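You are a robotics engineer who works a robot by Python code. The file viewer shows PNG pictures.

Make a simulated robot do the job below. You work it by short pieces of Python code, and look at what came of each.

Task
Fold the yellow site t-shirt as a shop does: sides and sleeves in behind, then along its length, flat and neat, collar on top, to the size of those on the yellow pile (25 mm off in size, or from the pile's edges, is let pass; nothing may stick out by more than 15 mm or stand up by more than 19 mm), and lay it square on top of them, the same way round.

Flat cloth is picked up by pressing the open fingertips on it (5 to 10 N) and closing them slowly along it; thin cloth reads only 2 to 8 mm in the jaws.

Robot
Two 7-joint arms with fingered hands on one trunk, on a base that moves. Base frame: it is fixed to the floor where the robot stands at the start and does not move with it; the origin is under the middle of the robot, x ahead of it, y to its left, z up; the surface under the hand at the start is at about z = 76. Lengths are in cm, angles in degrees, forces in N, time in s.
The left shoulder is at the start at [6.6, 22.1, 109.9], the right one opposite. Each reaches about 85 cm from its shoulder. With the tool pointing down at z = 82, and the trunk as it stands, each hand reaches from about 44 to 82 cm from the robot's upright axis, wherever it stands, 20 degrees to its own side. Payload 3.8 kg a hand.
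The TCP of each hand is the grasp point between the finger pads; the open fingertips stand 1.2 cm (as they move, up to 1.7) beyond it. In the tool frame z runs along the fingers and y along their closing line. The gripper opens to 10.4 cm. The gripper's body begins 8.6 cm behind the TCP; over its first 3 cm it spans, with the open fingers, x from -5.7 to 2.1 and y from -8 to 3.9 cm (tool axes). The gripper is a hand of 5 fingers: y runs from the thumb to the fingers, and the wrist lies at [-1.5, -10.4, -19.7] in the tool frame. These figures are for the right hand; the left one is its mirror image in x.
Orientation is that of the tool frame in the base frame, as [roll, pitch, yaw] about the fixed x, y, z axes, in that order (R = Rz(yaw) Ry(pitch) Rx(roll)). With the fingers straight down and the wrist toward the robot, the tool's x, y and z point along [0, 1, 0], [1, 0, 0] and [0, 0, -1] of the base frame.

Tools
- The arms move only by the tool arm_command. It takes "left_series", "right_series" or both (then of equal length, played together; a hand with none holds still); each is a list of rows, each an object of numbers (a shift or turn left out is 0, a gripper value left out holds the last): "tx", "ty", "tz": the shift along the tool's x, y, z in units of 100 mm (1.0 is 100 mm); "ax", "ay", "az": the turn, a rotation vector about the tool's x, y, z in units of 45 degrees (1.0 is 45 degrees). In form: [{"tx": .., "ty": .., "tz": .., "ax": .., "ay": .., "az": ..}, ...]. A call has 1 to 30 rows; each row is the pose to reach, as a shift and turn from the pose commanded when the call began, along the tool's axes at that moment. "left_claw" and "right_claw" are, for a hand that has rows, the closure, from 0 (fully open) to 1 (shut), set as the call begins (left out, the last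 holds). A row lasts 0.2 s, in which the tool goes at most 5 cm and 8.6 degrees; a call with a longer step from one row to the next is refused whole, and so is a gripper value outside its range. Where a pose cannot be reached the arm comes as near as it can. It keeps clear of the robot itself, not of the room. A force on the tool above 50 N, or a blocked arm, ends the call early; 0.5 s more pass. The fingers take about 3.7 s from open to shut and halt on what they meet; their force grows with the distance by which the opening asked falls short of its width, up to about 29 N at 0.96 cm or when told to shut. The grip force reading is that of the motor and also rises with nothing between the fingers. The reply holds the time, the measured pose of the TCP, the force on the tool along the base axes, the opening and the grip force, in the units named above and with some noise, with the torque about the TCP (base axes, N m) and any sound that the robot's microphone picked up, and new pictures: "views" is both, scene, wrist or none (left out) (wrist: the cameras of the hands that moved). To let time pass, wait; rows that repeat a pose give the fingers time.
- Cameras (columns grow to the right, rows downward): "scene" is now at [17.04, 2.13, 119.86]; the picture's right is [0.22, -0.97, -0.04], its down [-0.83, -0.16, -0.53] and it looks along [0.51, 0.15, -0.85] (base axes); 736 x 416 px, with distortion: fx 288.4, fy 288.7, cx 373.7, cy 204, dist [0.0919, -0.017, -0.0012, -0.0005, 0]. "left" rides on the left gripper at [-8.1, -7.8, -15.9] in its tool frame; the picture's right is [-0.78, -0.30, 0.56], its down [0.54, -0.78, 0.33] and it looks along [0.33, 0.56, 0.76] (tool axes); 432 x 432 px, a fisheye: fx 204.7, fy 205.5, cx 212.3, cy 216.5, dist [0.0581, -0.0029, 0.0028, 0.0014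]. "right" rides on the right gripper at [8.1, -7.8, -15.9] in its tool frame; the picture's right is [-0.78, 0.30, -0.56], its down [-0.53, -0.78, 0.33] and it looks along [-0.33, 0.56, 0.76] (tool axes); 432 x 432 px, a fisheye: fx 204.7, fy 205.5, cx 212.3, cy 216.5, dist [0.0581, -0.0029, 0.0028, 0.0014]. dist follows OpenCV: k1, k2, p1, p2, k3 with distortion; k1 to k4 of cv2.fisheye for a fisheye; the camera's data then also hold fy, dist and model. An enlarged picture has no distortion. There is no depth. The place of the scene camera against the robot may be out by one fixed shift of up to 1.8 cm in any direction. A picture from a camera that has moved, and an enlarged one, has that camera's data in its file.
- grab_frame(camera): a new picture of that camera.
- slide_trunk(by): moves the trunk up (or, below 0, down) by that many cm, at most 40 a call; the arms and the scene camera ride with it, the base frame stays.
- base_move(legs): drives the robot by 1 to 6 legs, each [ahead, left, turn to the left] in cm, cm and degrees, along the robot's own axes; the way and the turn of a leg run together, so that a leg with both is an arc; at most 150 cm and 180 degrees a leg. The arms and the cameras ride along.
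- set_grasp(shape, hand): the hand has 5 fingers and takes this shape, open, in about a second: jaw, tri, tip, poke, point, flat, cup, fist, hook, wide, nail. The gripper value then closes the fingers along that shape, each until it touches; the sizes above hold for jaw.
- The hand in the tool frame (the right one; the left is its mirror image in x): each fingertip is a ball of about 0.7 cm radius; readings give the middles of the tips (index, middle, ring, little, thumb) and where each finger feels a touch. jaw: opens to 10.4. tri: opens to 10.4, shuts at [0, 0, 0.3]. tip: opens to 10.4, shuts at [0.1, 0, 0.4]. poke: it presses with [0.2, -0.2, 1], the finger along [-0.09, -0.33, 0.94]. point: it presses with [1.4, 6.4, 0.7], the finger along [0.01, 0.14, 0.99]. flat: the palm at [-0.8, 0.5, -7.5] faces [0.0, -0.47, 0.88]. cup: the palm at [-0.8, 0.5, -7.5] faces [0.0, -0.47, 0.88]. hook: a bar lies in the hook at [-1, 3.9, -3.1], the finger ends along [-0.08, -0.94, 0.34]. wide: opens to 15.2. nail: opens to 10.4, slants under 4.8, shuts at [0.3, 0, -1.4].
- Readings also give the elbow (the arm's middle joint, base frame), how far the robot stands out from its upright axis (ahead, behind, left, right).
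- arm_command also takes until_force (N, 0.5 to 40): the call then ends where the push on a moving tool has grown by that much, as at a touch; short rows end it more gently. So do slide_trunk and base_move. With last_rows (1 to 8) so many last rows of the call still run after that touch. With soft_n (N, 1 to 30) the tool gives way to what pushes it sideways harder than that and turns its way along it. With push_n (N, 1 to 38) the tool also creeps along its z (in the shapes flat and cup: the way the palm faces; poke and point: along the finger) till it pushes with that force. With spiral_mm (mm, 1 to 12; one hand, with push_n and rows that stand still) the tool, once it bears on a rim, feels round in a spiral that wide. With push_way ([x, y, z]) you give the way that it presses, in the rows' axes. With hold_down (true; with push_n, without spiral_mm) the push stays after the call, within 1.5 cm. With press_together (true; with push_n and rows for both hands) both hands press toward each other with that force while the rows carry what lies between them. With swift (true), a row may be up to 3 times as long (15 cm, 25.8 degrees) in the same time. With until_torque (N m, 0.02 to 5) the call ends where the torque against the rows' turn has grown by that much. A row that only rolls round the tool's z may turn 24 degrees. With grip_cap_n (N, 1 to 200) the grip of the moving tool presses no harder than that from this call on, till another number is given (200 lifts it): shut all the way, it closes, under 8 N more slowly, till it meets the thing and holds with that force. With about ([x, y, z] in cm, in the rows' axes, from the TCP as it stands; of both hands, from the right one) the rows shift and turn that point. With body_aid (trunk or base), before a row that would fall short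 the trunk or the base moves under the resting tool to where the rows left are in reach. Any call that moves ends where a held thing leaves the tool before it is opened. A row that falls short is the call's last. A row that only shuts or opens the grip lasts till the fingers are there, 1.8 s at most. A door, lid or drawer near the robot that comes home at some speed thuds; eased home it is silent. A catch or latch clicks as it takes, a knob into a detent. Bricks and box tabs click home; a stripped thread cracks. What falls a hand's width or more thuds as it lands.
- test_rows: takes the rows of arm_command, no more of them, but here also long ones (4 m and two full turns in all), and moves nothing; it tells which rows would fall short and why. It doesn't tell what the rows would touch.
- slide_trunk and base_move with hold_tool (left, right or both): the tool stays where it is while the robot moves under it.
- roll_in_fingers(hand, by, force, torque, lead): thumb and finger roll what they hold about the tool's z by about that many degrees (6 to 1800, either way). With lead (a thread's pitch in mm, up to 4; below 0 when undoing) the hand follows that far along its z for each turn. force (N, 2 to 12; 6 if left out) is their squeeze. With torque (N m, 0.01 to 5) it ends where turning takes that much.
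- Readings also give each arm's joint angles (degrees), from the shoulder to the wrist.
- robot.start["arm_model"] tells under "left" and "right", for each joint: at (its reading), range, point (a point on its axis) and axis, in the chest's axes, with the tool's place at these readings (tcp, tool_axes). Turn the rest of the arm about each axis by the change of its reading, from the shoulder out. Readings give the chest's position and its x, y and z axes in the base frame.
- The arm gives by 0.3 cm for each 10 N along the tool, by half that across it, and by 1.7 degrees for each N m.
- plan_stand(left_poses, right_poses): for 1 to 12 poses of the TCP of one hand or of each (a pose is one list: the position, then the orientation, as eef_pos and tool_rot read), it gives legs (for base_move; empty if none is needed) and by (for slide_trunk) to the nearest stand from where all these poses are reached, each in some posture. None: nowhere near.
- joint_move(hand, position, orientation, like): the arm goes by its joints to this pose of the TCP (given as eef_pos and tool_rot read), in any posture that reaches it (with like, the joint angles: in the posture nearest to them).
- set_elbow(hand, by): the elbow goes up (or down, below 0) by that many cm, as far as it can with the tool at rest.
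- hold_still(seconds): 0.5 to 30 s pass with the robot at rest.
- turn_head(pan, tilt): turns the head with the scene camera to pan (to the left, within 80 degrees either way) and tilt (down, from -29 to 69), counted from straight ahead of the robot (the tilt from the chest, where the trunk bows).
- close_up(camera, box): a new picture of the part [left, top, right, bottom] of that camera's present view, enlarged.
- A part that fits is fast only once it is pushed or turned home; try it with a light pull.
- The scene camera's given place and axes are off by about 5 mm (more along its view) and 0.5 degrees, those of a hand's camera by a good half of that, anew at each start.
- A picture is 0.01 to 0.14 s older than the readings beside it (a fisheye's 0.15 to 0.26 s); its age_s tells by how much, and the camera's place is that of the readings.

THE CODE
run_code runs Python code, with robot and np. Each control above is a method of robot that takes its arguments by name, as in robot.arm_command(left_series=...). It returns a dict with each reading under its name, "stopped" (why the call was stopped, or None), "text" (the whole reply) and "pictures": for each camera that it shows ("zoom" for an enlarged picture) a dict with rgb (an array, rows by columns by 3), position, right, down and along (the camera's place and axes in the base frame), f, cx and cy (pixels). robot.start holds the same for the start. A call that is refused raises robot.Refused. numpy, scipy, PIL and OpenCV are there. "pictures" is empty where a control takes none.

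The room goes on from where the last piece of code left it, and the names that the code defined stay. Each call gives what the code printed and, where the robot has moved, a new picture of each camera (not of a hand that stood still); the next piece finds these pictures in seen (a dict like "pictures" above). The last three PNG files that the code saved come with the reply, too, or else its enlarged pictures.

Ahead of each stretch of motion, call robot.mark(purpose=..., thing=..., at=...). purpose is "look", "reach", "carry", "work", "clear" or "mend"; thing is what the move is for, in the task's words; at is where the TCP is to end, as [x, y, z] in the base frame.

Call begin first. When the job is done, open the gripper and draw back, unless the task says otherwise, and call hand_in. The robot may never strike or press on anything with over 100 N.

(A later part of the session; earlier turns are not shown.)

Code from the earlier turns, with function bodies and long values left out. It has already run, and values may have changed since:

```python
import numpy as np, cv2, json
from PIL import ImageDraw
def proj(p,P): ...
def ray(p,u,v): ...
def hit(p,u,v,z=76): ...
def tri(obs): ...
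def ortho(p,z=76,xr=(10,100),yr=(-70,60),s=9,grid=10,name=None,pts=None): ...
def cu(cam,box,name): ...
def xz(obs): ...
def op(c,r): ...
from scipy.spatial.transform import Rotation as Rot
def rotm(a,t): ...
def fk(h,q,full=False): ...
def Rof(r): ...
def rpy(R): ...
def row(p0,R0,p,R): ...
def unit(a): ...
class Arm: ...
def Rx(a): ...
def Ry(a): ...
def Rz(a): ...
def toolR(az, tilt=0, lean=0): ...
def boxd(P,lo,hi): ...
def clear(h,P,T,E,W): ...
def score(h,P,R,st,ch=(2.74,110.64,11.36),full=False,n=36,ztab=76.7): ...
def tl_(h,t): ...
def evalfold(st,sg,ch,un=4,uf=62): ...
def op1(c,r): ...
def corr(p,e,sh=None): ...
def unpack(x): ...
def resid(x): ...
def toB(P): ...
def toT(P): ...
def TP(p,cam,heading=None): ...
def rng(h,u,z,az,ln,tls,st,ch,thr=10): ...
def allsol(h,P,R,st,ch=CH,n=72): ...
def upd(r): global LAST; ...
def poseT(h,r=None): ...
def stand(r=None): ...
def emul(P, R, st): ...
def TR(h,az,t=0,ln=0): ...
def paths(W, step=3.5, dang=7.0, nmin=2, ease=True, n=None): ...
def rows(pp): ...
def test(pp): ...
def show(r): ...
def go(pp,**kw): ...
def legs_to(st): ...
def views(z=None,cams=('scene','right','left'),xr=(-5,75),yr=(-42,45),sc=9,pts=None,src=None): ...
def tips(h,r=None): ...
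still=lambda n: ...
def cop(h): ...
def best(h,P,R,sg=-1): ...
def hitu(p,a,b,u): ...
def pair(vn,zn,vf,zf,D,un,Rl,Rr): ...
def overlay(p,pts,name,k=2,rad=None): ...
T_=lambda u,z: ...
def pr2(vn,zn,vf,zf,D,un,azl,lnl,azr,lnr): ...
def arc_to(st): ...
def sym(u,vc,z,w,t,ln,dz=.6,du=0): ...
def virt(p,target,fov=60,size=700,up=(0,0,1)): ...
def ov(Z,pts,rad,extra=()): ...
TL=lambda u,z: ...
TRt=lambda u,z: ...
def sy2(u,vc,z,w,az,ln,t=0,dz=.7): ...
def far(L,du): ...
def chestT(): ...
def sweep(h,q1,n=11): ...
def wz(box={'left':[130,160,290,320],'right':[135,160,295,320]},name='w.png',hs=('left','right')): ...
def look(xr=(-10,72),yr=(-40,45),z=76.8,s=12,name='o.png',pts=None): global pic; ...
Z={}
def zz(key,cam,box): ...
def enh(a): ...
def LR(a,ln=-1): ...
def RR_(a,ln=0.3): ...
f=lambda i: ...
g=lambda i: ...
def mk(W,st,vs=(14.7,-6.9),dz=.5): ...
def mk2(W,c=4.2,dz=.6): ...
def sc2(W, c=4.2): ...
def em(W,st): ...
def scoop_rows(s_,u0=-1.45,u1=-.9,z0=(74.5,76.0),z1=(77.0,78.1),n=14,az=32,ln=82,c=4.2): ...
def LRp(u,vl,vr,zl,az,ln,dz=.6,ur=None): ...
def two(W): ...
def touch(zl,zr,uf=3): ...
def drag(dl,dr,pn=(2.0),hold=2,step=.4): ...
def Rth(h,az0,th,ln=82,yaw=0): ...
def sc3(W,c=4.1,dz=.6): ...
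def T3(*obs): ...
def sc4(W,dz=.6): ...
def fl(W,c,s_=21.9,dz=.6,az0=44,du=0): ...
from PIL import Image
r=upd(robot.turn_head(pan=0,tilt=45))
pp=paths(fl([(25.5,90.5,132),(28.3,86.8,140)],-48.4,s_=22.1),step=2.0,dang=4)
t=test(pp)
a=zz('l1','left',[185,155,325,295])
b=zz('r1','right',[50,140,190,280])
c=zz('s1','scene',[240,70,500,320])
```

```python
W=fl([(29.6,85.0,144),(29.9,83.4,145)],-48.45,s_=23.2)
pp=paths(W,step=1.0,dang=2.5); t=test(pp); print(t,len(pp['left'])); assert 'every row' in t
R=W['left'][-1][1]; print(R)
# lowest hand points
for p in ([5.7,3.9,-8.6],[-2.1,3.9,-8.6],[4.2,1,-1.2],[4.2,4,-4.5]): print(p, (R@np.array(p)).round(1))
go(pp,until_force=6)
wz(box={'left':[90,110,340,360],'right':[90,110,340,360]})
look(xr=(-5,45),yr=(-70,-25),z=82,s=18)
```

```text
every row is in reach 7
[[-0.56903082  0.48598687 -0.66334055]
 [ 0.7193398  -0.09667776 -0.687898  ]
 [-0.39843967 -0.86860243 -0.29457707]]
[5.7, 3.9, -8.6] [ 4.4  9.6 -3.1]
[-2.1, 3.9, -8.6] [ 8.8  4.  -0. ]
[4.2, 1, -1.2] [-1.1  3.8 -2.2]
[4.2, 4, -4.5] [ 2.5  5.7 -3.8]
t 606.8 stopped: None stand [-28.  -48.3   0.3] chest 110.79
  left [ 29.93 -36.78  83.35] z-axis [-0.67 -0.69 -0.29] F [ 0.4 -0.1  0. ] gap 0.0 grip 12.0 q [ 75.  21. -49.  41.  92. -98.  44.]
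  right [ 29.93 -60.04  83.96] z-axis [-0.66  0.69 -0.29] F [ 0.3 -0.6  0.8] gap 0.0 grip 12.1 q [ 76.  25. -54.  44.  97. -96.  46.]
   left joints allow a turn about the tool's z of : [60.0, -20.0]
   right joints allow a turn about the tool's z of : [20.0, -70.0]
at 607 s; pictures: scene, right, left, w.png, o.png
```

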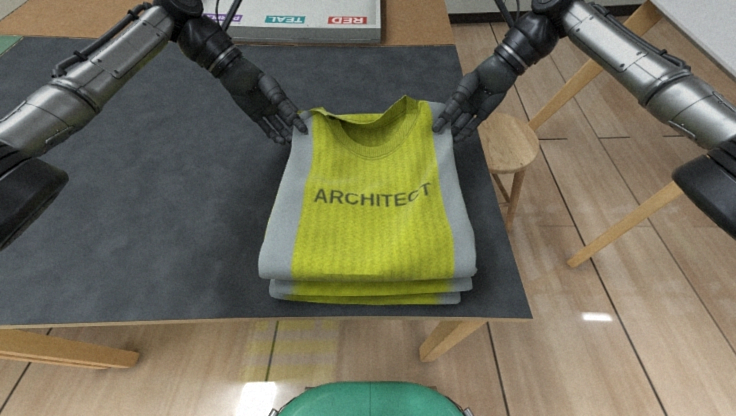

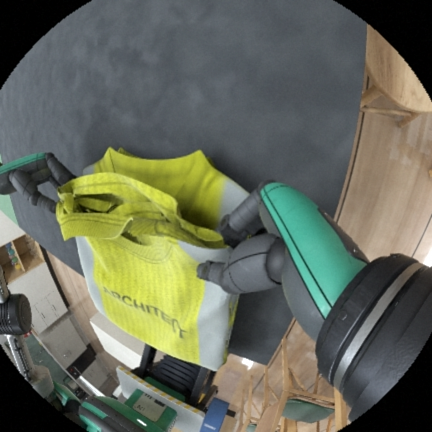

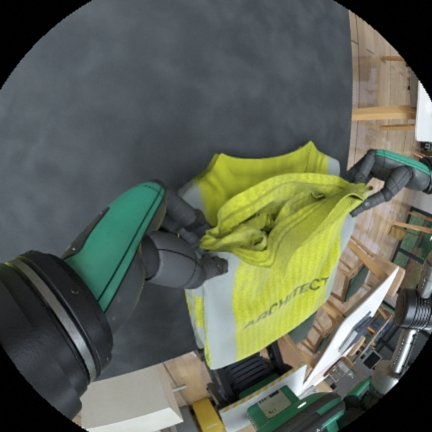

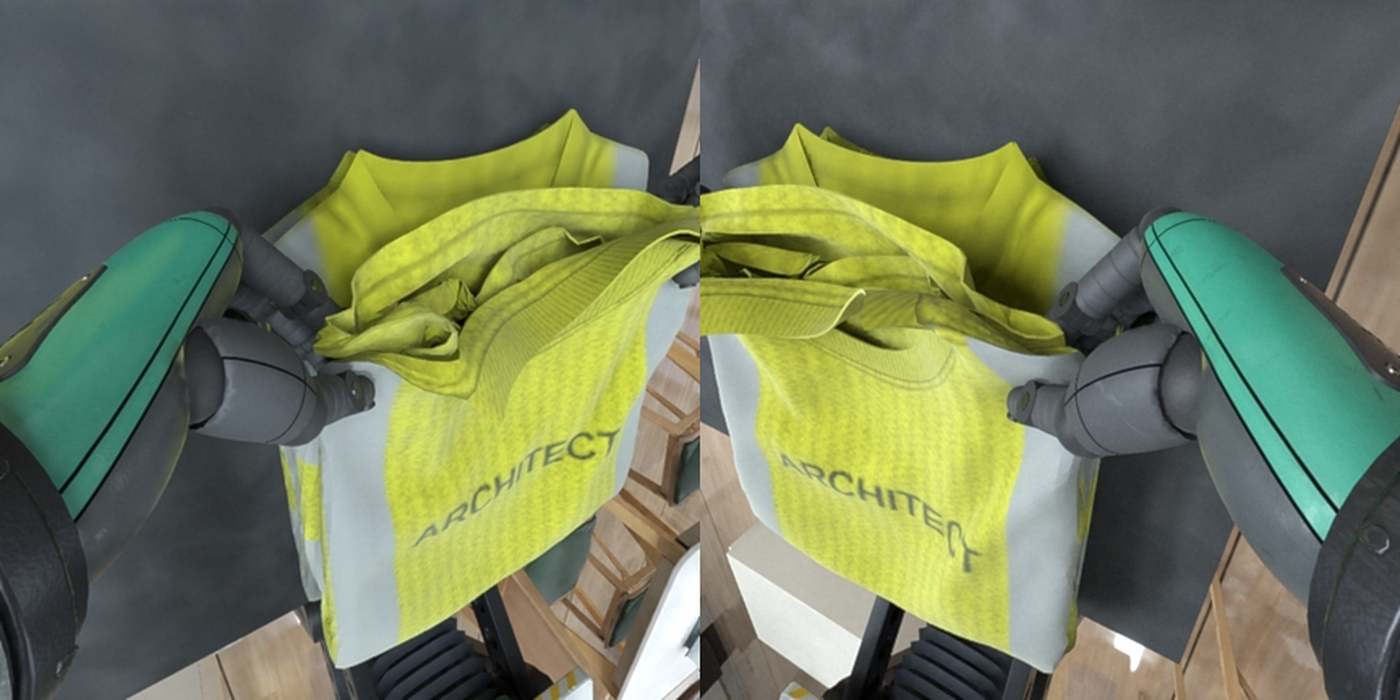

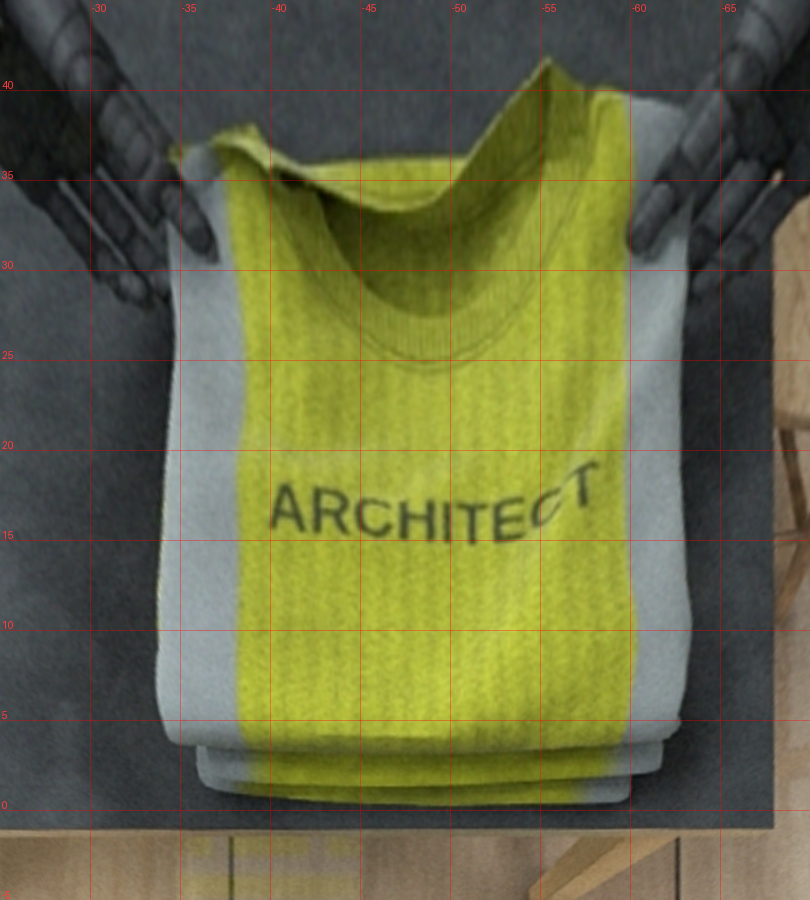

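```python
robot.mark(purpose='clear',thing='yellow site t-shirt',at=toB([32.5,-26.5,89]).tolist())
PL,RL=poseT('left'); PR,RRr=poseT('right')
RL=Rth('left',44,145); RRr=Rth('right',44,145)
def off(d,th=145): 
    return {'left':(PL+np.array(d),Rth('left',44,th)),'right':(PR+np.array(d)*[1,-1,1],Rth('right',44,th))}
seq=[([0,0,.1],145),([-.1,0,.25],145),([-.2,0,.4],145),([-.3,0,.55],145),([-.3,0,.7],145),([-.2,.1,.7],145),([.2,.6,.7],145),([.7,1.4,.7],145),([1.3,2.3,.7],145),([1.9,3.3,.7],145),([2.4,4.4,.8],144),([2.7,5.7,1.3],142),([2.7,7.2,2.4],138),([2.6,8.7,3.8],134),([2.5,9.8,5],131),([2.5,10.2,5.6],130)]
pp={h:[off(d,th)[h] for d,th in seq] for h in ('left','right')}
t=test(pp); print(t); assert 'every row' in t
go(pp,left_claw=.7,right_claw=.7)
wz(box={'left':[130,90,380,340],'right':[52,90,302,340]})
look(xr=(-5,45),yr=(-70,-25),z=82,s=18)
```

```text
every row is in reach
t 610.5 stopped: None stand [-28.  -48.3   0.3] chest 110.83
  left [ 32.41 -26.62  88.94] z-axis [-0.56 -0.69 -0.46] F [ 0.6  0.1 -0.3] gap 3.33 grip 0.0 q [ 78.  34. -46.  47.  93. -96.  34.]
  right [ 32.48 -70.31  89.53] z-axis [-0.56  0.69 -0.46] F [-0.  -0.7  0.2] gap 3.42 grip 0.0 q [ 80.  37. -52.  48.  98. -94.  34.]
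   left joints allow a turn about the tool's z of : [50.0, -40.0]
   right joints allow a turn about the tool's z of : [40.0, -50.0]
at 610 s; pictures: scene, right, left, w.png, o.png
```

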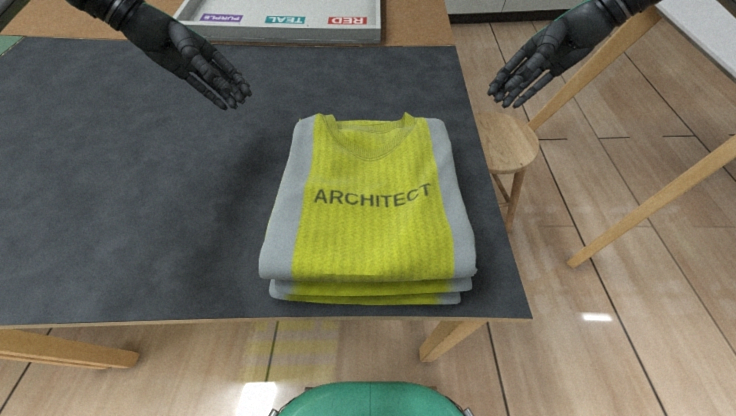

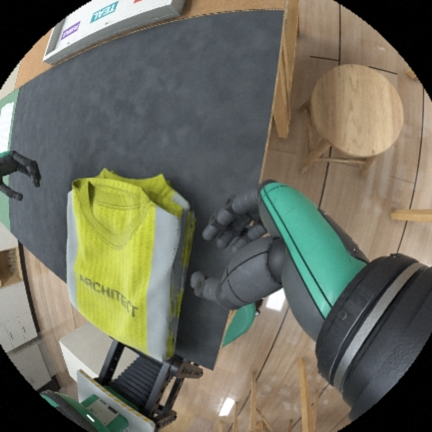

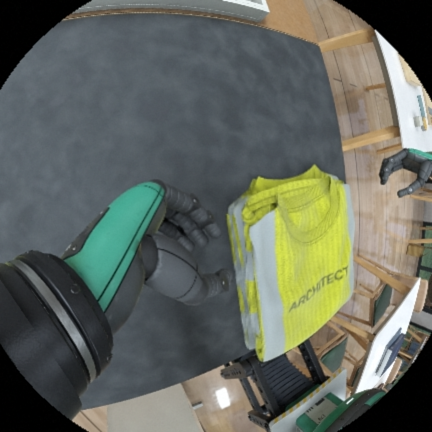

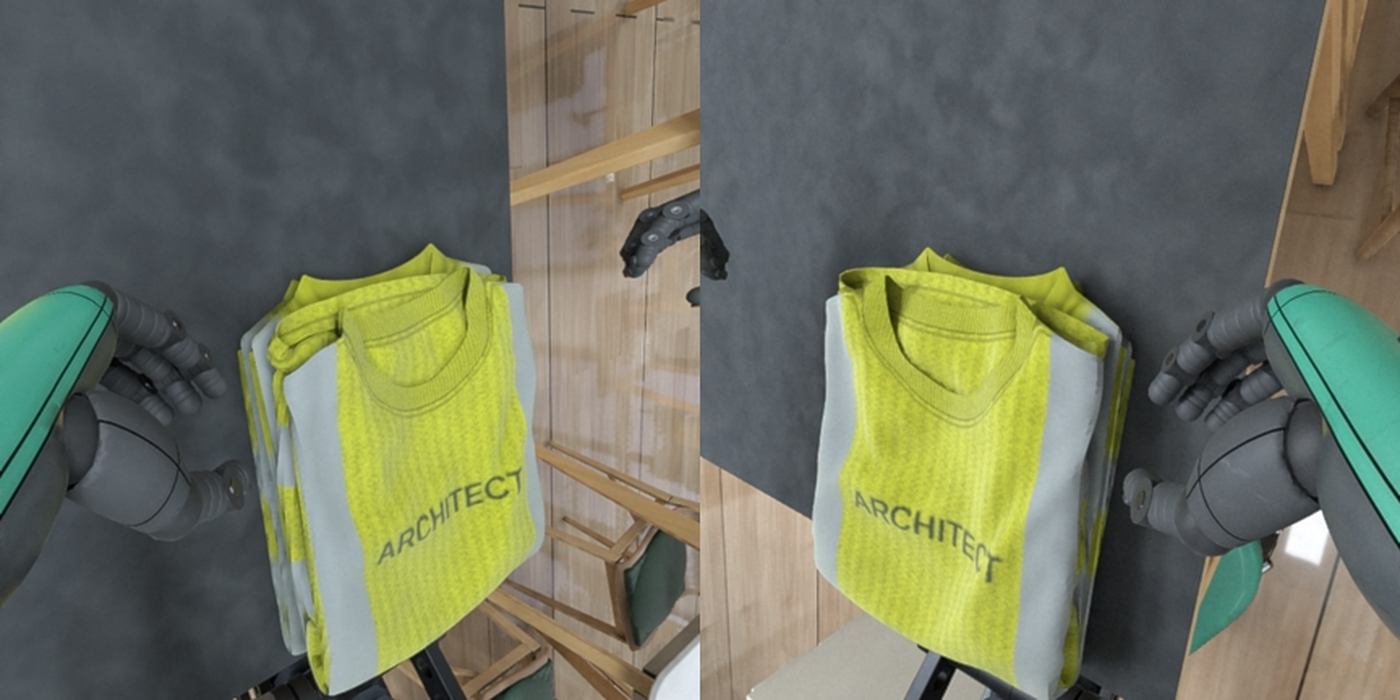

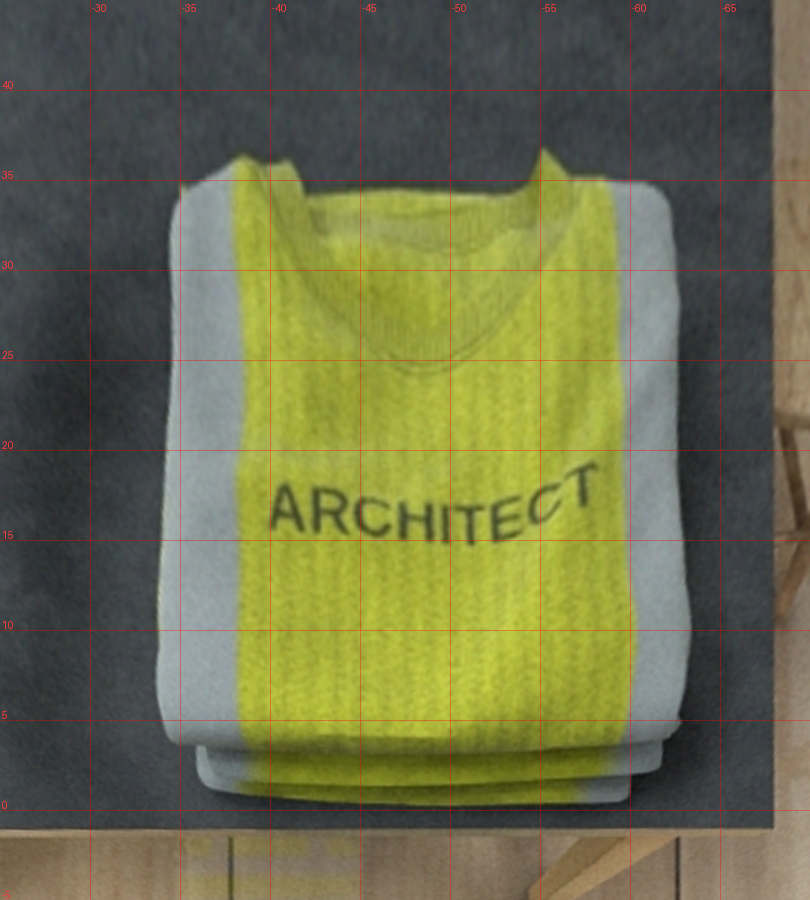

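```python
a=zz('L','left',[205,155,365,315]); b=zz('R','right',[52,160,212,320])
Image.fromarray(np.hstack([a,b])).resize((1800,900),Image.LANCZOS).save('w.png')
c=zz('S','scene',[240,95,500,320]); print(a.shape,c.shape); Image.fromarray(c).save('s.png')
for k in 'LRS': print(k,{kk:(np.round(v,2) if kk!='rgb' else v.shape) for kk,v in Z[k].items() if kk in('position','along','f','cx','cy','rgb')})
```

```text
(432, 432, 3) (416, 736, 3)
L {'position': array([ 39.4 , -20.78, 106.46]), 'along': array([-0.19, -0.34, -0.92]), 'f': np.float64(433.0), 'cx': np.float64(16.2), 'cy': np.float64(161.6), 'rgb': (432, 432, 3)}
R {'position': array([ 39.88, -75.9 , 106.57]), 'along': array([-0.19,  0.33, -0.92]), 'f': np.float64(416.5), 'cx': np.float64(432.3), 'cy': np.float64(147.8), 'rgb': (432, 432, 3)}
S {'position': array([ -9.54, -49.48, 118.8 ]), 'along': array([ 0.56,  0.01, -0.83]), 'f': np.float64(540.8), 'cx': np.float64(374.4), 'cy': np.float64(201.3), 'rgb': (416, 736, 3)}
at 610 s; pictures: w.png, s.png
```

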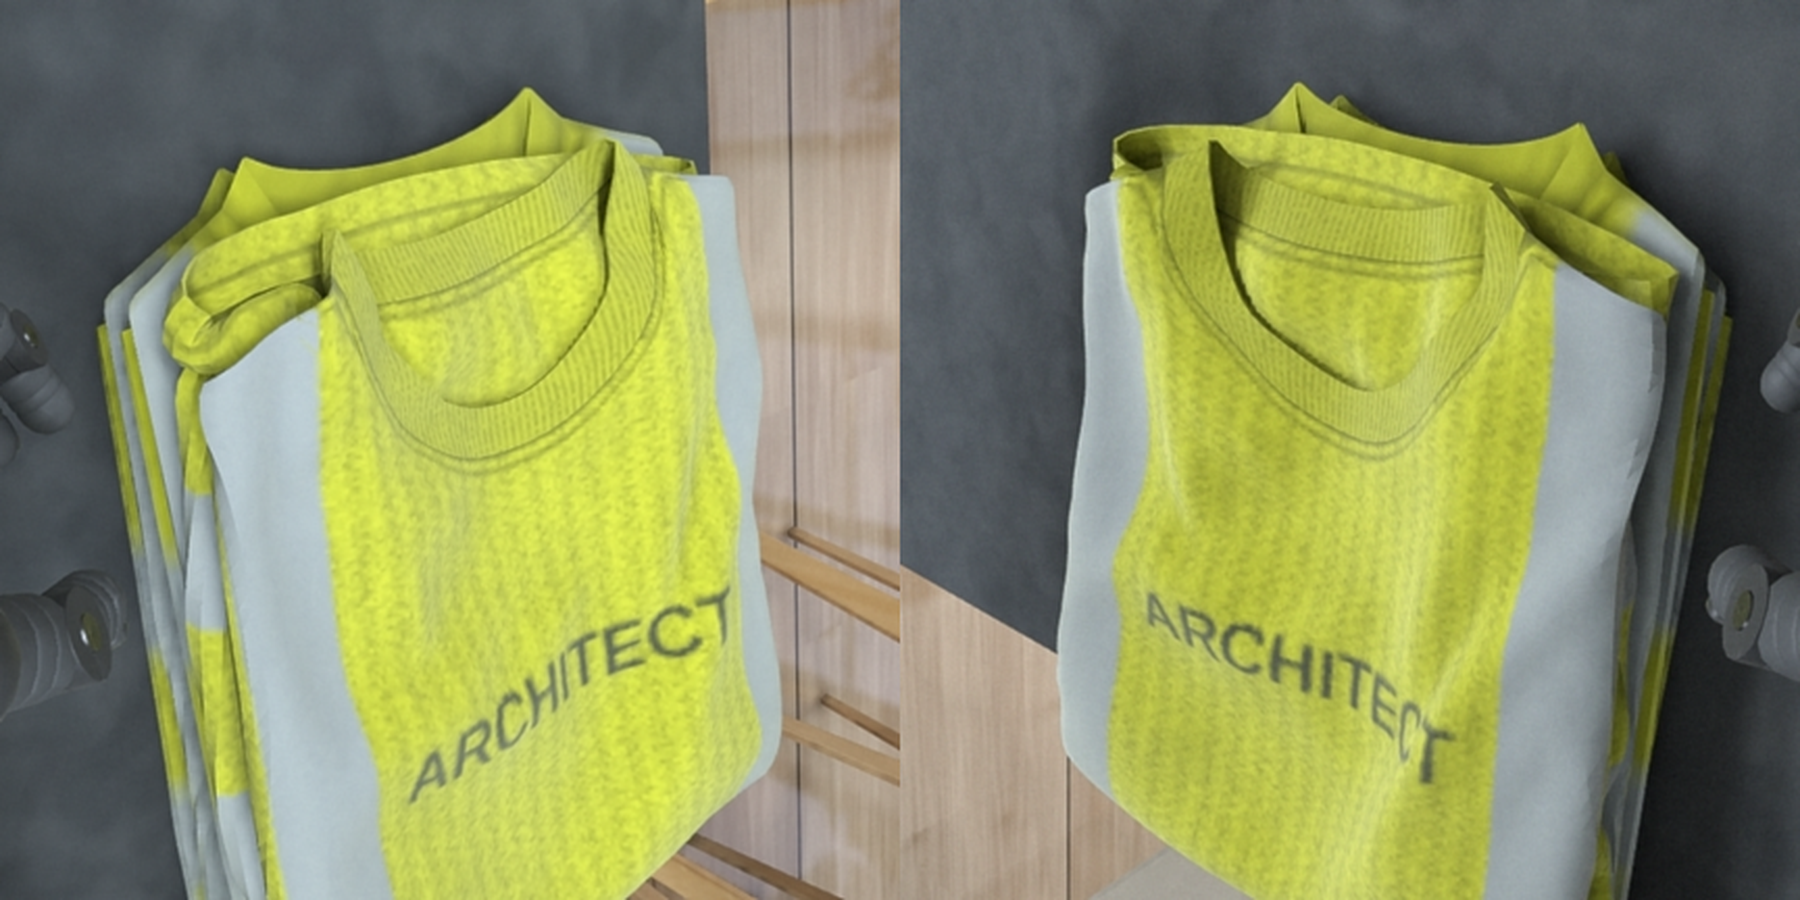

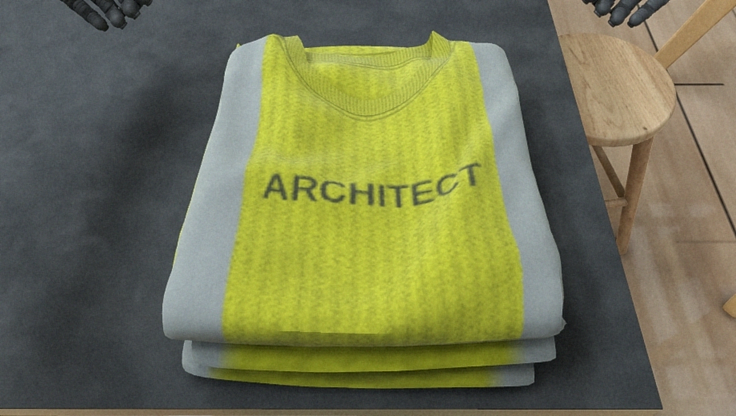

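```python
k=432/900
F={'Ltip':((333,228),(1213,141),(297,37)),'Rtip':((612,140),(1494,185),(433,31)),'Lstripe':((317,311),(1120,180),(266,37)),'Rstripe':((695,176),(1557,266),(471,43)),'pLtip':((245,157),(1298,83),None),'pRtip':((527,88),(1581,123),None),'Afoot':((410,801),(1146,624),(263,198)),'Tfoot':((728,645),(1427,782),(472,190)),'Lsh':((203,384),(1087,190),(234,52)),'Rsh':((730,178),(1664,318),(498,47))}
for n,(l,r_,s) in F.items():
    ob=[(Z['L'],l[0]*k-.5,l[1]*k-.5),(Z['R'],(r_[0]-900)*k-.5,r_[1]*k-.5)]
    X,e=tri(ob); out=f'{n:8s} LR {X.round(1)} {e}'
    if s: X,e=tri(ob+[(Z['S'],*s)]); out+=f'   LRS {X.round(1)} {e}'
    print(out)
def tiles(cam,box,nx,ny,ov=6):
    x0,y0,x1,y1=box; T=[]
    for i in range(nx):
        for j in range(ny):
            b=[x0+(x1-x0)*i/nx-ov,y0+(y1-y0)*j/ny-ov,x0+(x1-x0)*(i+1)/nx+ov,y0+(y1-y0)*(j+1)/ny+ov]
            T.append(TP(robot.close_up(camera=cam,box=[int(round(t)) for t in b])['pictures']['zoom'],cam))
    return T
def mosaic(T,centre,f,W,H):
    # one virtual pinhole picture from the tiles of a camera
    o=np.array(T[0]['position']); al=np.array(centre)-o; al/=np.linalg.norm(al)
    rt=np.array(T[0]['right']); rt=rt-al*(rt@al); rt/=np.linalg.norm(rt); dn=np.cross(al,rt)
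    xx,yy=np.meshgrid(np.arange(W)-W/2,np.arange(H)-H/2); P=o+al+xx[...,None]/f*rt+yy[...,None]/f*dn
    acc=np.zeros((H,W,3)); ws=np.zeros((H,W))
    for p in T:
        u,v,ok=proj(p,P); h,w=p['rgb'].shape[:2]; wt=np.clip(np.minimum(np.minimum(u,w-1-u),np.minimum(v,h-1-v)),0,25)*ok
        acc+=cv2.remap(p['rgb'],u.astype('f4'),v.astype('f4'),cv2.INTER_CUBIC)*wt[...,None]; ws+=wt
    return {'rgb':(acc/np.maximum(ws,1e-6)[...,None]).astype('u1'),'position':o,'right':rt,'down':dn,'along':al,'f':f,'cx':W/2,'cy':H/2}
TL=tiles('left',[220,155,365,370],2,3); TRt=tiles('right',[58,160,205,370],2,3); TS=tiles('scene',[250,105,486,310],2,3)
C0=[20,-48.4,81]
M={'L':mosaic(TL,C0,1150,1100,1200),'R':mosaic(TRt,C0,1150,1100,1200),'S':mosaic(TS,C0,1400,1200,1100)}
for n in 'LRS': Image.fromarray(M[n]['rgb']).save(f'm{n}.png')
```

```text
Ltip     LR [ 35.5 -40.8  82. ] [0.17, 0.17]   LRS [ 35.5 -41.   82.1] [0.24, 0.18, 0.17]
Rtip     LR [ 36.2 -54.7  81.7] [0.16, 0.16]   LRS [ 36.3 -55.   81.9] [0.37, 0.13, 0.33]
Lstripe  LR [ 33.4 -38.3  84. ] [0.18, 0.18]   LRS [ 33.4 -38.4  83.9] [0.19, 0.22, 0.13]
Rstripe  LR [ 34.2 -58.3  82.4] [0.12, 0.12]   LRS [ 34.1 -58.6  82.5] [0.19, 0.28, 0.29]
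pLtip    LR [ 38.2 -40.5  78.1] [0.21, 0.21]
pRtip    LR [ 38.7 -55.2  77.8] [0.22, 0.22]
Afoot    LR [ 14.5 -40.2  83.6] [0.09, 0.09]   LRS [ 14.5 -40.3  83.6] [0.1, 0.14, 0.13]
Tfoot    LR [ 14.8 -56.7  84.3] [0.05, 0.05]   LRS [ 14.7 -56.8  84.3] [0.07, 0.07, 0.08]
Lsh      LR [ 32.1 -34.5  83. ] [0.4, 0.4]   LRS [ 32.2 -34.9  83. ] [0.59, 0.42, 0.46]
Rsh      LR [ 33.3 -62.1  81.5] [0.05, 0.05]   LRS [ 33.5 -61.9  81.8] [0.24, 0.44, 0.51]
at 610 s; pictures: mL.png, mR.png, mS.png
```

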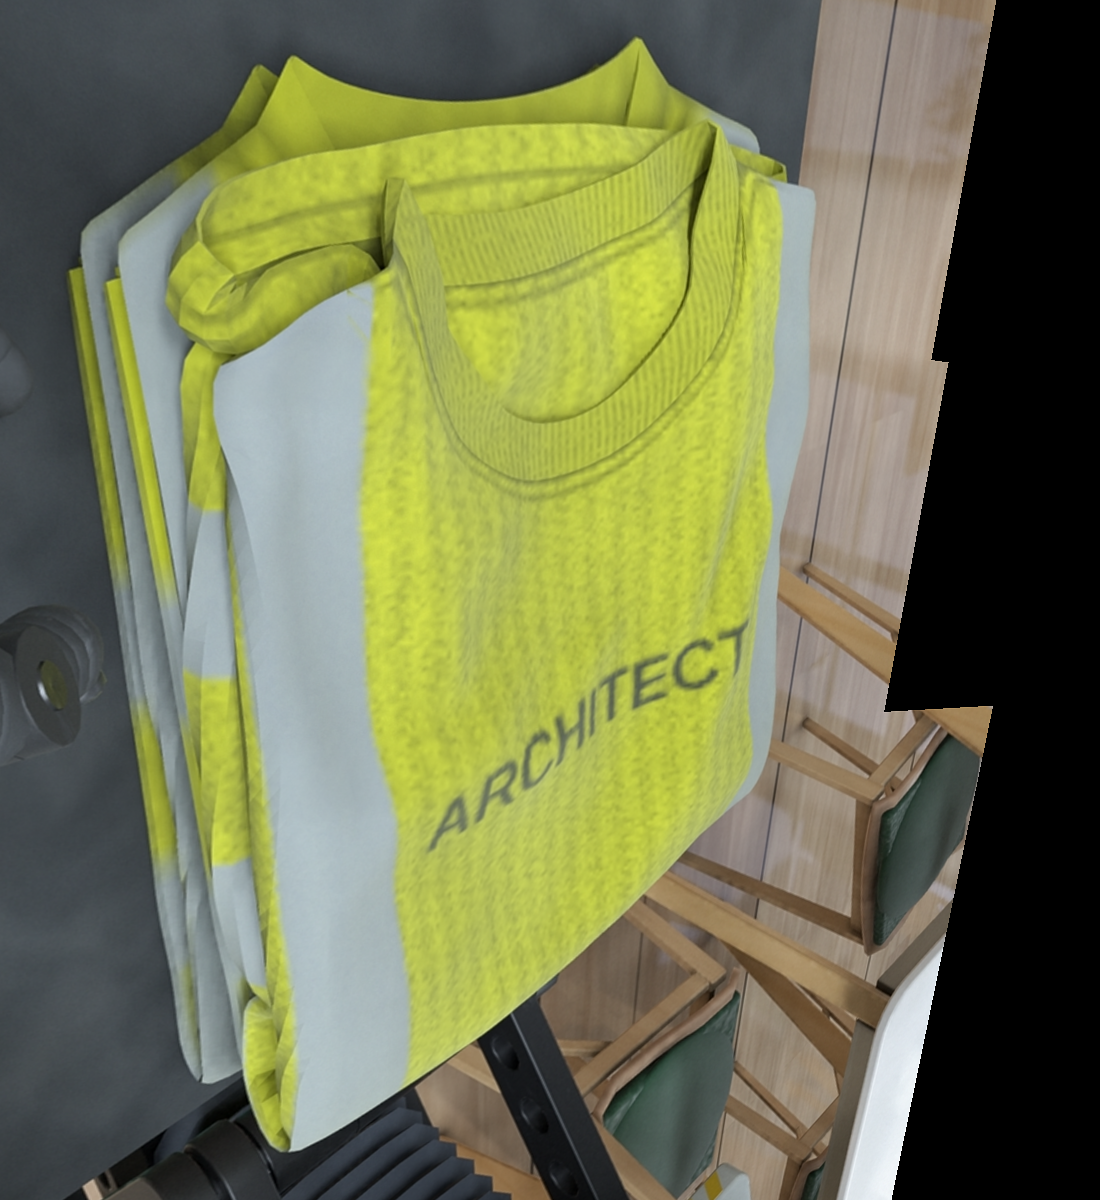

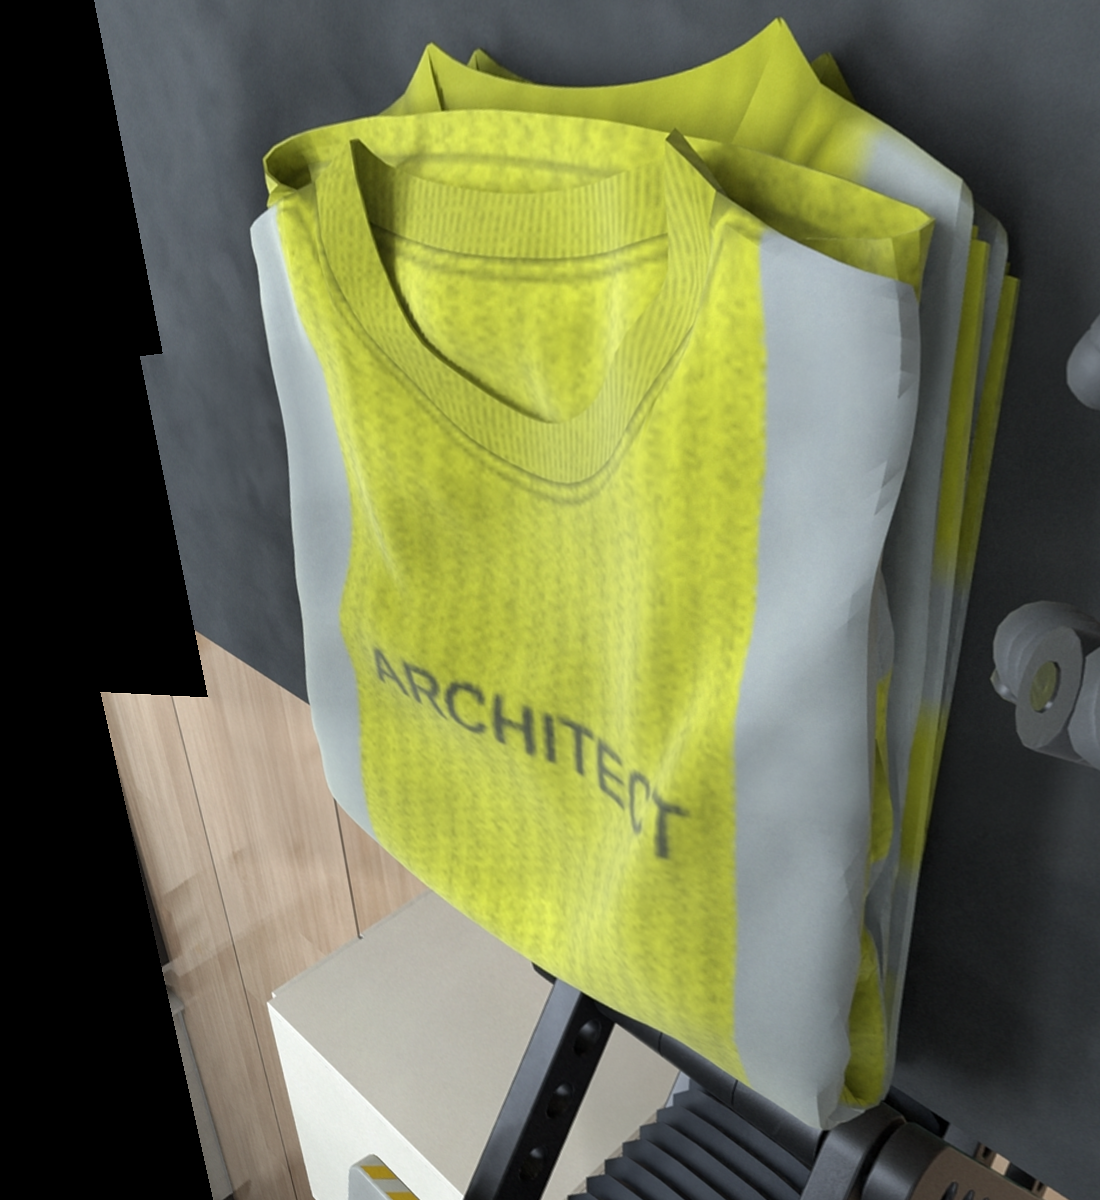

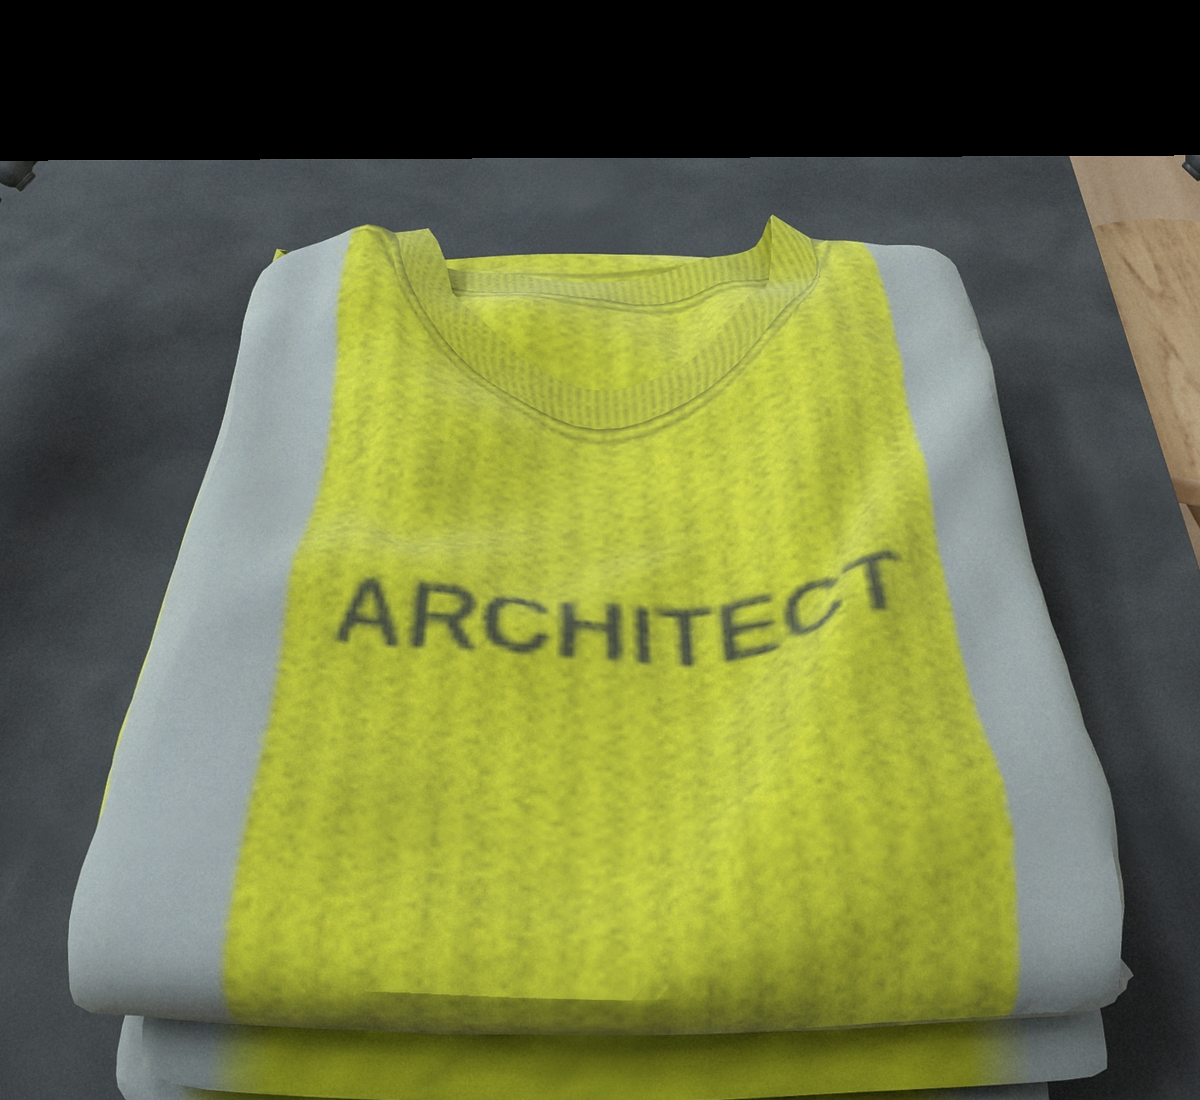

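```python
from scipy import ndimage as ndi
def prep(p,s1=1.2,s2=7):
    g=np.log(p['rgb'].astype('f4')[...,:2].mean(-1)+10); return cv2.GaussianBlur(g,(0,0),s1)-cv2.GaussianBlur(g,(0,0),s2)
def grid_(xr,yr,s):
    xs=xr[1]-(np.arange(int((xr[1]-xr[0])*s))+.5)/s; ys=yr[1]-(np.arange(int((yr[1]-yr[0])*s))+.5)/s
    return np.meshgrid(xs,ys,indexing='ij')
def warp(p,g,X,Y,Zz,off=(0,0)):
    u,v,ok=proj(p,np.stack([X,Y,Zz+0*X],-1)); return cv2.remap(g,(u+off[0]).astype('f4'),(v+off[1]).astype('f4'),cv2.INTER_LINEAR)
def ncc(a,b,sg):
    G=lambda x:cv2.GaussianBlur(x,(0,0),sg); ma,mb=G(a),G(b)
    return (G(a*b)-ma*mb)/np.sqrt(np.maximum(G(a*a)-ma*ma,1e-6)*np.maximum(G(b*b)-mb*mb,1e-6))
# bundle-adjust small rotations of the three cameras on the hand-picked features first
from scipy.optimize import least_squares
FM={'Ltip':((397,179),(353,139),(429,229)),'Rtip':((706,122),(675,128),(772,215)),'Lstripe':((373,282),(275,208),(350,231)),'Rstripe':((779,184),(762,236),(870,244)),'pLtip':((293,55),(431,43),None),'pRtip':((639,37),(779,18),None),'Afoot':((431,849),(374,680),(341,639)),'Tfoot':((741,671),(663,857),(880,609))}
def rotp(p,w):
    q=dict(p); Rr=Rot.from_rotvec(w).as_matrix()
    for a in('right','down','along'): q[a]=Rr@p[a]
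    return q
def res(x,M,FM):
    Q=[rotp(M[n],x[3*i:3*i+3]) for i,n in enumerate('LRS')]; o=[]
    for f in FM.values():
        ob=[(q,*t) for q,t in zip(Q,f) if t]; X,_=tri(ob)
        for q,u,v in ob:
            a,b,_=proj(q,X); o+=[(a-u)/2,(b-v)/2]
    return np.r_[o,x/np.radians(.4)]
sol=least_squares(res,np.zeros(9),args=(M,FM),loss='soft_l1'); print(np.degrees(sol.x).round(2),np.abs(sol.fun[:-9]).mean()*2)
MM={n:rotp(M[n],sol.x[3*i:3*i+3]) for i,n in enumerate('LRS')}
for n,f in FM.items(): print(n,tri([(MM[c],*t) for c,t in zip('LRS',f) if t])[0].round(1))
def sweep(MM,xr=(0,40),yr=(-65,-32),s=14,zs=np.arange(79.5,86.5,.06),sg=9):
    X,Y=grid_(xr,yr,s); g={n:prep(MM[n],1.5,9) for n in 'LRS'}; V=[]
    for z in zs:
        w={n:warp(MM[n],g[n],X,Y,z) for n in 'LRS'}
        V.append([ncc(w[a],w[b],sg)[::4,::4] for a,b in('LR','LS','RS')])
    return np.array(V),X[::4,::4],Y[::4,::4],zs
V,Xg,Yg,zs=sweep(MM)
def cm(Hh,lo,hi,mask=None,sc=6):
    im=cv2.applyColorMap(np.clip((Hh-lo)/(hi-lo)*255,0,255).astype('u1'),cv2.COLORMAP_TURBO)[...,::-1].copy()
    if mask is not None: im[~mask]=0
    return cv2.resize(im,None,fx=sc,fy=sc,interpolation=cv2.INTER_NEAREST)
ims=[]
for j in range(3):
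    ims.append(cm(zs[V[:,j].argmax(0)],80.5,85.5,V[:,j].max(0)>.3,5))
Image.fromarray(np.hstack(ims)).save('h.png')
```

```text
[-0.77 -0.46  0.1  -0.89  0.07  0.32 -0.65  0.25  0.09] 1.4561293577751722
Ltip [ 35.5 -41.6  81.8]
Rtip [ 36.4 -55.5  81.7]
Lstripe [ 33.3 -39.   83.6]
Rstripe [ 34.1 -59.1  82.4]
pLtip [ 38.2 -41.4  77.8]
pRtip [ 38.8 -56.   77.9]
Afoot [ 14.4 -40.9  83.4]
Tfoot [ 15.  -57.4  84.4]
at 610 s; pictures: h.png
```

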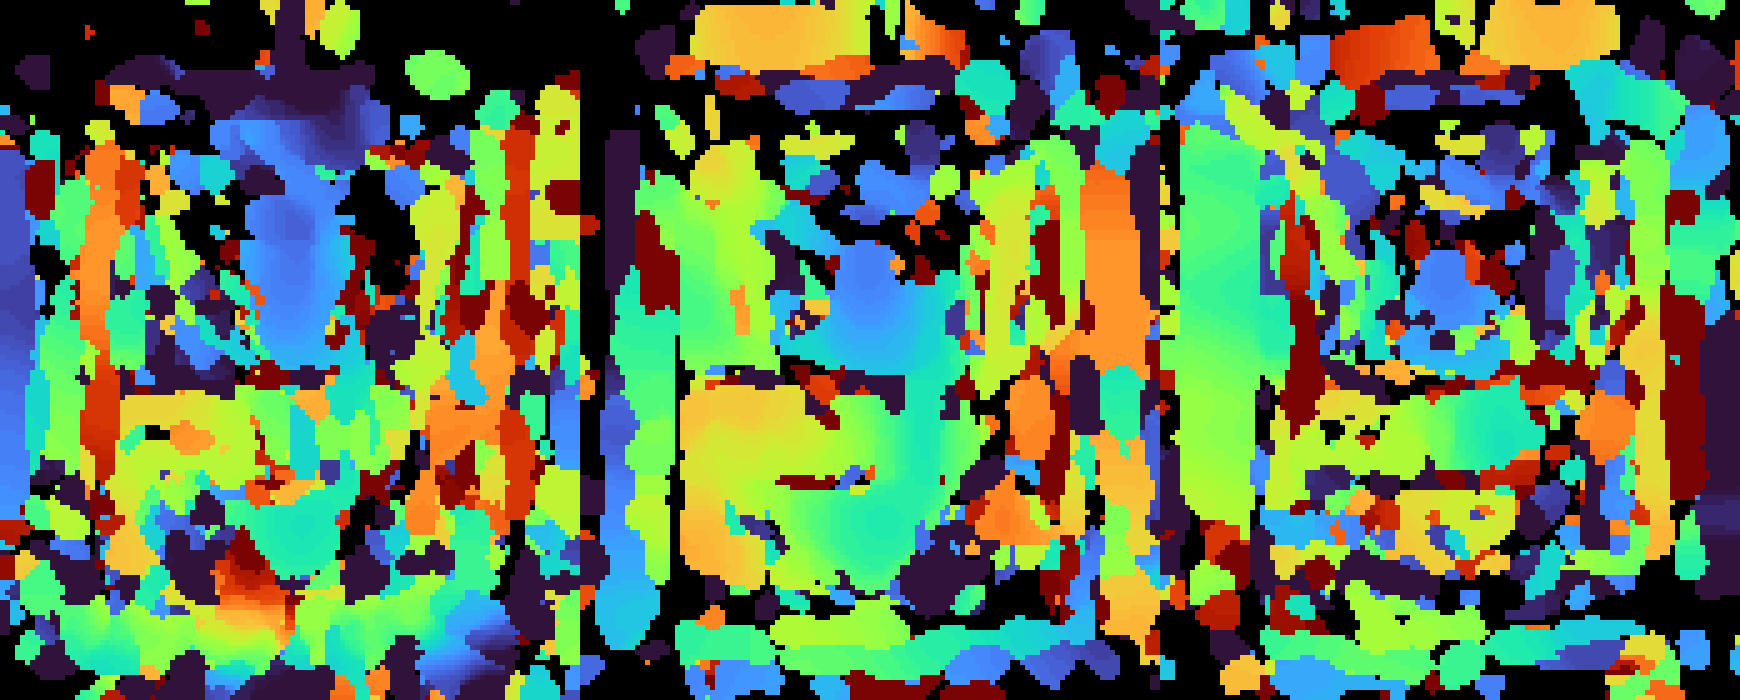

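```python
from scipy.interpolate import RBFInterpolator
def yelmask(p):
    r=p['rgb'].astype('f4'); return ((r[...,1]-r[...,2])>45).astype('f4')
def prep2(p,s1=1.3,s2=6):
    g=np.log(p['rgb'].astype('f4')[...,:2].mean(-1)+10); d=cv2.GaussianBlur(g,(0,0),s1)-cv2.GaussianBlur(g,(0,0),s2)
    return d/np.sqrt(cv2.GaussianBlur(d*d,(0,0),10)+1e-5)
def matchall(MM,Hf,xr=(1,38),yr=(-64,-33),s=16,half=15,srch=18,st=12,thr=.42):
    X,Y=grid_(xr,yr,s); Hs=Hf(np.c_[X[::8,::8].ravel(),Y[::8,::8].ravel()]).reshape(X[::8,::8].shape)
    ii,jj=np.meshgrid(np.arange(X.shape[0])/8,np.arange(X.shape[1])/8,indexing='ij'); Hh=ndi.map_coordinates(Hs,[ii,jj],order=1,mode='nearest')
    O={n:warp(MM[n],prep2(MM[n]),X,Y,Hh) for n in MM}; Ym=warp(MM['S'],yelmask(MM['S']),X,Y,Hh); out=[]
    def P3(i,j): return np.array([xr[1]-(i+.5)/s,yr[1]-(j+.5)/s,ndi.map_coordinates(Hh,[[i],[j]],order=1)[0]])
    m=half+srch
    for i in range(m,X.shape[0]-m,st):
        for j in range(m,X.shape[1]-m,st):
            if Ym[i-half//2:i+half//2,j-half//2:j+half//2].mean()<.6: continue
            T=O['S'][i-half:i+half+1,j-half:j+half+1]; ob={'S':proj(MM['S'],P3(i,j))[:2]}
            for n in 'LR':
                c=cv2.matchTemplate(O[n][i-m:i+m+1,j-m:j+m+1],T,cv2.TM_CCOEFF_NORMED); a,b=np.unravel_index(c.argmax(),c.shape)
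                c2=c.copy(); c2[max(a-4,0):a+5,max(b-4,0):b+5]=-1
                if c[a,b]>thr and c[a,b]-c2.max()>.08 and 0<a<2*srch and 0<b<2*srch:
                    da=.5*(c[a-1,b]-c[a+1,b])/(c[a-1,b]-2*c[a,b]+c[a+1,b]); db=.5*(c[a,b-1]-c[a,b+1])/(c[a,b-1]-2*c[a,b]+c[a,b+1])
                    ob[n]=proj(MM[n],P3(i+a-srch+da,j+b-srch+db))[:2]
            if len(ob)>1: out.append(ob)
    return out
def ray_(p,uv):
    w=np.array(p['along'])+((uv[:,0]-p['cx'])/p['f'])[:,None]*p['right']+((uv[:,1]-p['cy'])/p['f'])[:,None]*p['down']; return w/np.linalg.norm(w,axis=1)[:,None]
def triall(Q,UV,OK):
    A=0;b=0; Wm={}
    for n in 'LRS':
        w=ray_(Q[n],UV[n]); Mx=(np.eye(3)-w[:,:,None]*w[:,None,:])*OK[n][:,None,None]; Wm[n]=Mx; A=A+Mx; b=b+Mx@Q[n]['position']
    X=np.linalg.solve(A,b[...,None])[...,0]
    return X,np.concatenate([(Wm[n]@(X-Q[n]['position'])[...,None])[...,0] for n in 'LRS'],1)
def adj(M,x):
    Q={}
    for i,n in enumerate('LRS'):
        Q[n]=rotp(M[n],x[6*i:6*i+3]*np.radians(.3)); Q[n]['position']=M[n]['position']+x[6*i+3:6*i+6]*.35
    return Q
def recon(M,seeds,FM=None,its=5,x0=None):
    x=np.zeros(18) if x0 is None else x0; P=np.array(seeds,float); Hf=RBFInterpolator(P[:,:2],P[:,2],smoothing=3)
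    for it in range(its):
        ms=matchall(adj(M,x),Hf,srch=18 if it<3 else 12)
        if FM: ms+=[{c:t for c,t in zip('LRS',f) if t} for f in FM.values()]
        UV={n:np.array([m.get(n,(0,0)) for m in ms],float) for n in 'LRS'}; OK={n:np.array([n in m for m in ms],float) for n in 'LRS'}
        x=least_squares(lambda x:np.r_[triall(adj(M,x),UV,OK)[1].ravel()/.05,x*1.5],x,loss='soft_l1').x
        X,e=triall(adj(M,x),UV,OK); g=(np.linalg.norm(e,axis=1)<.12)&(X[:,2]>79.5)
        for _ in range(2):
            Hf=RBFInterpolator(X[g,:2],X[g,2],smoothing=4); g&=np.abs(Hf(X[:,:2])-X[:,2])<.45
        Hf=RBFInterpolator(X[g,:2],X[g,2],smoothing=1.5); print(it,len(ms),g.sum(),np.median(np.linalg.norm(e,axis=1)).round(3))
    return x,X[g],Hf
seeds=[(33.4,-38.4,83.9),(34.1,-58.6,82.5),(14.5,-40.3,83.6),(14.7,-56.8,84.3),(26,-49,81.5),(21,-49,81.9),(31,-48,81.3),(10,-49,82.4),(15,-51,82.4),(15,-45,83.4),(9,-40,83.9),(25,-40,83.4),(25,-57,83.5),(10,-57,84.2),(5,-49,82.6),(25,-44,82.2),(5,-57,83.3),(5,-40,83.3)]
xx,PX,Hf=recon(M,seeds,FM,its=6); print(xx.round(1))
def showH(Q,PX,Hf,lo=80.5,hi=85,name='h.png',xr=(0,40),yr=(-66,-31),s=26):
    im=ortho(Q['S'],z=83,xr=xr,yr=yr,s=s,grid=5); im=Image.blend(im,Image.new('RGB',im.size,(0,0,0)),.6); d=ImageDraw.Draw(im)
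    col=cm(PX[:,2][None],lo,hi,sc=1)[0]
    for p,c in zip(PX,col):
        a,b=(yr[1]-p[1])*s,(xr[1]-p[0])*s; d.rectangle([a-9,b-9,a+9,b+9],fill=tuple(int(t) for t in c))
    for u in np.arange(4,36,2.):
        for v in np.arange(-62,-34,2.):
            if np.min(np.hypot(PX[:,0]-u,PX[:,1]-v))<1: d.text(((yr[1]-v)*s-11,(xr[1]-u)*s-5),'%.1f'%Hf([[u,v]])[0],fill=(0,0,0),stroke_width=1,stroke_fill=(255,255,255))
    im.save(name)
showH(adj(M,xx),PX,Hf); print(np.percentile(PX[:,2],[0,10,50,90,100]).round(2))
```

```text
0 532 532 0.004
Traceback (most recent call last):
  File "code232", line 51, in <module>
    xx,PX,Hf=recon(M,seeds,FM,its=6); print(xx.round(1))
             ~~~~~^^^^^^^^^^^^^^^^^^
  File "code232", line 47, in recon
    Hf=RBFInterpolator(X[g,:2],X[g,2],smoothing=4); g&=np.abs(Hf(X[:,:2])-X[:,2])<.45
ValueError: At least 3 data points are required when `degree` is 1 and the number of dimensions is 2.
at 610 s; pictures: none, as the robot has not moved
```

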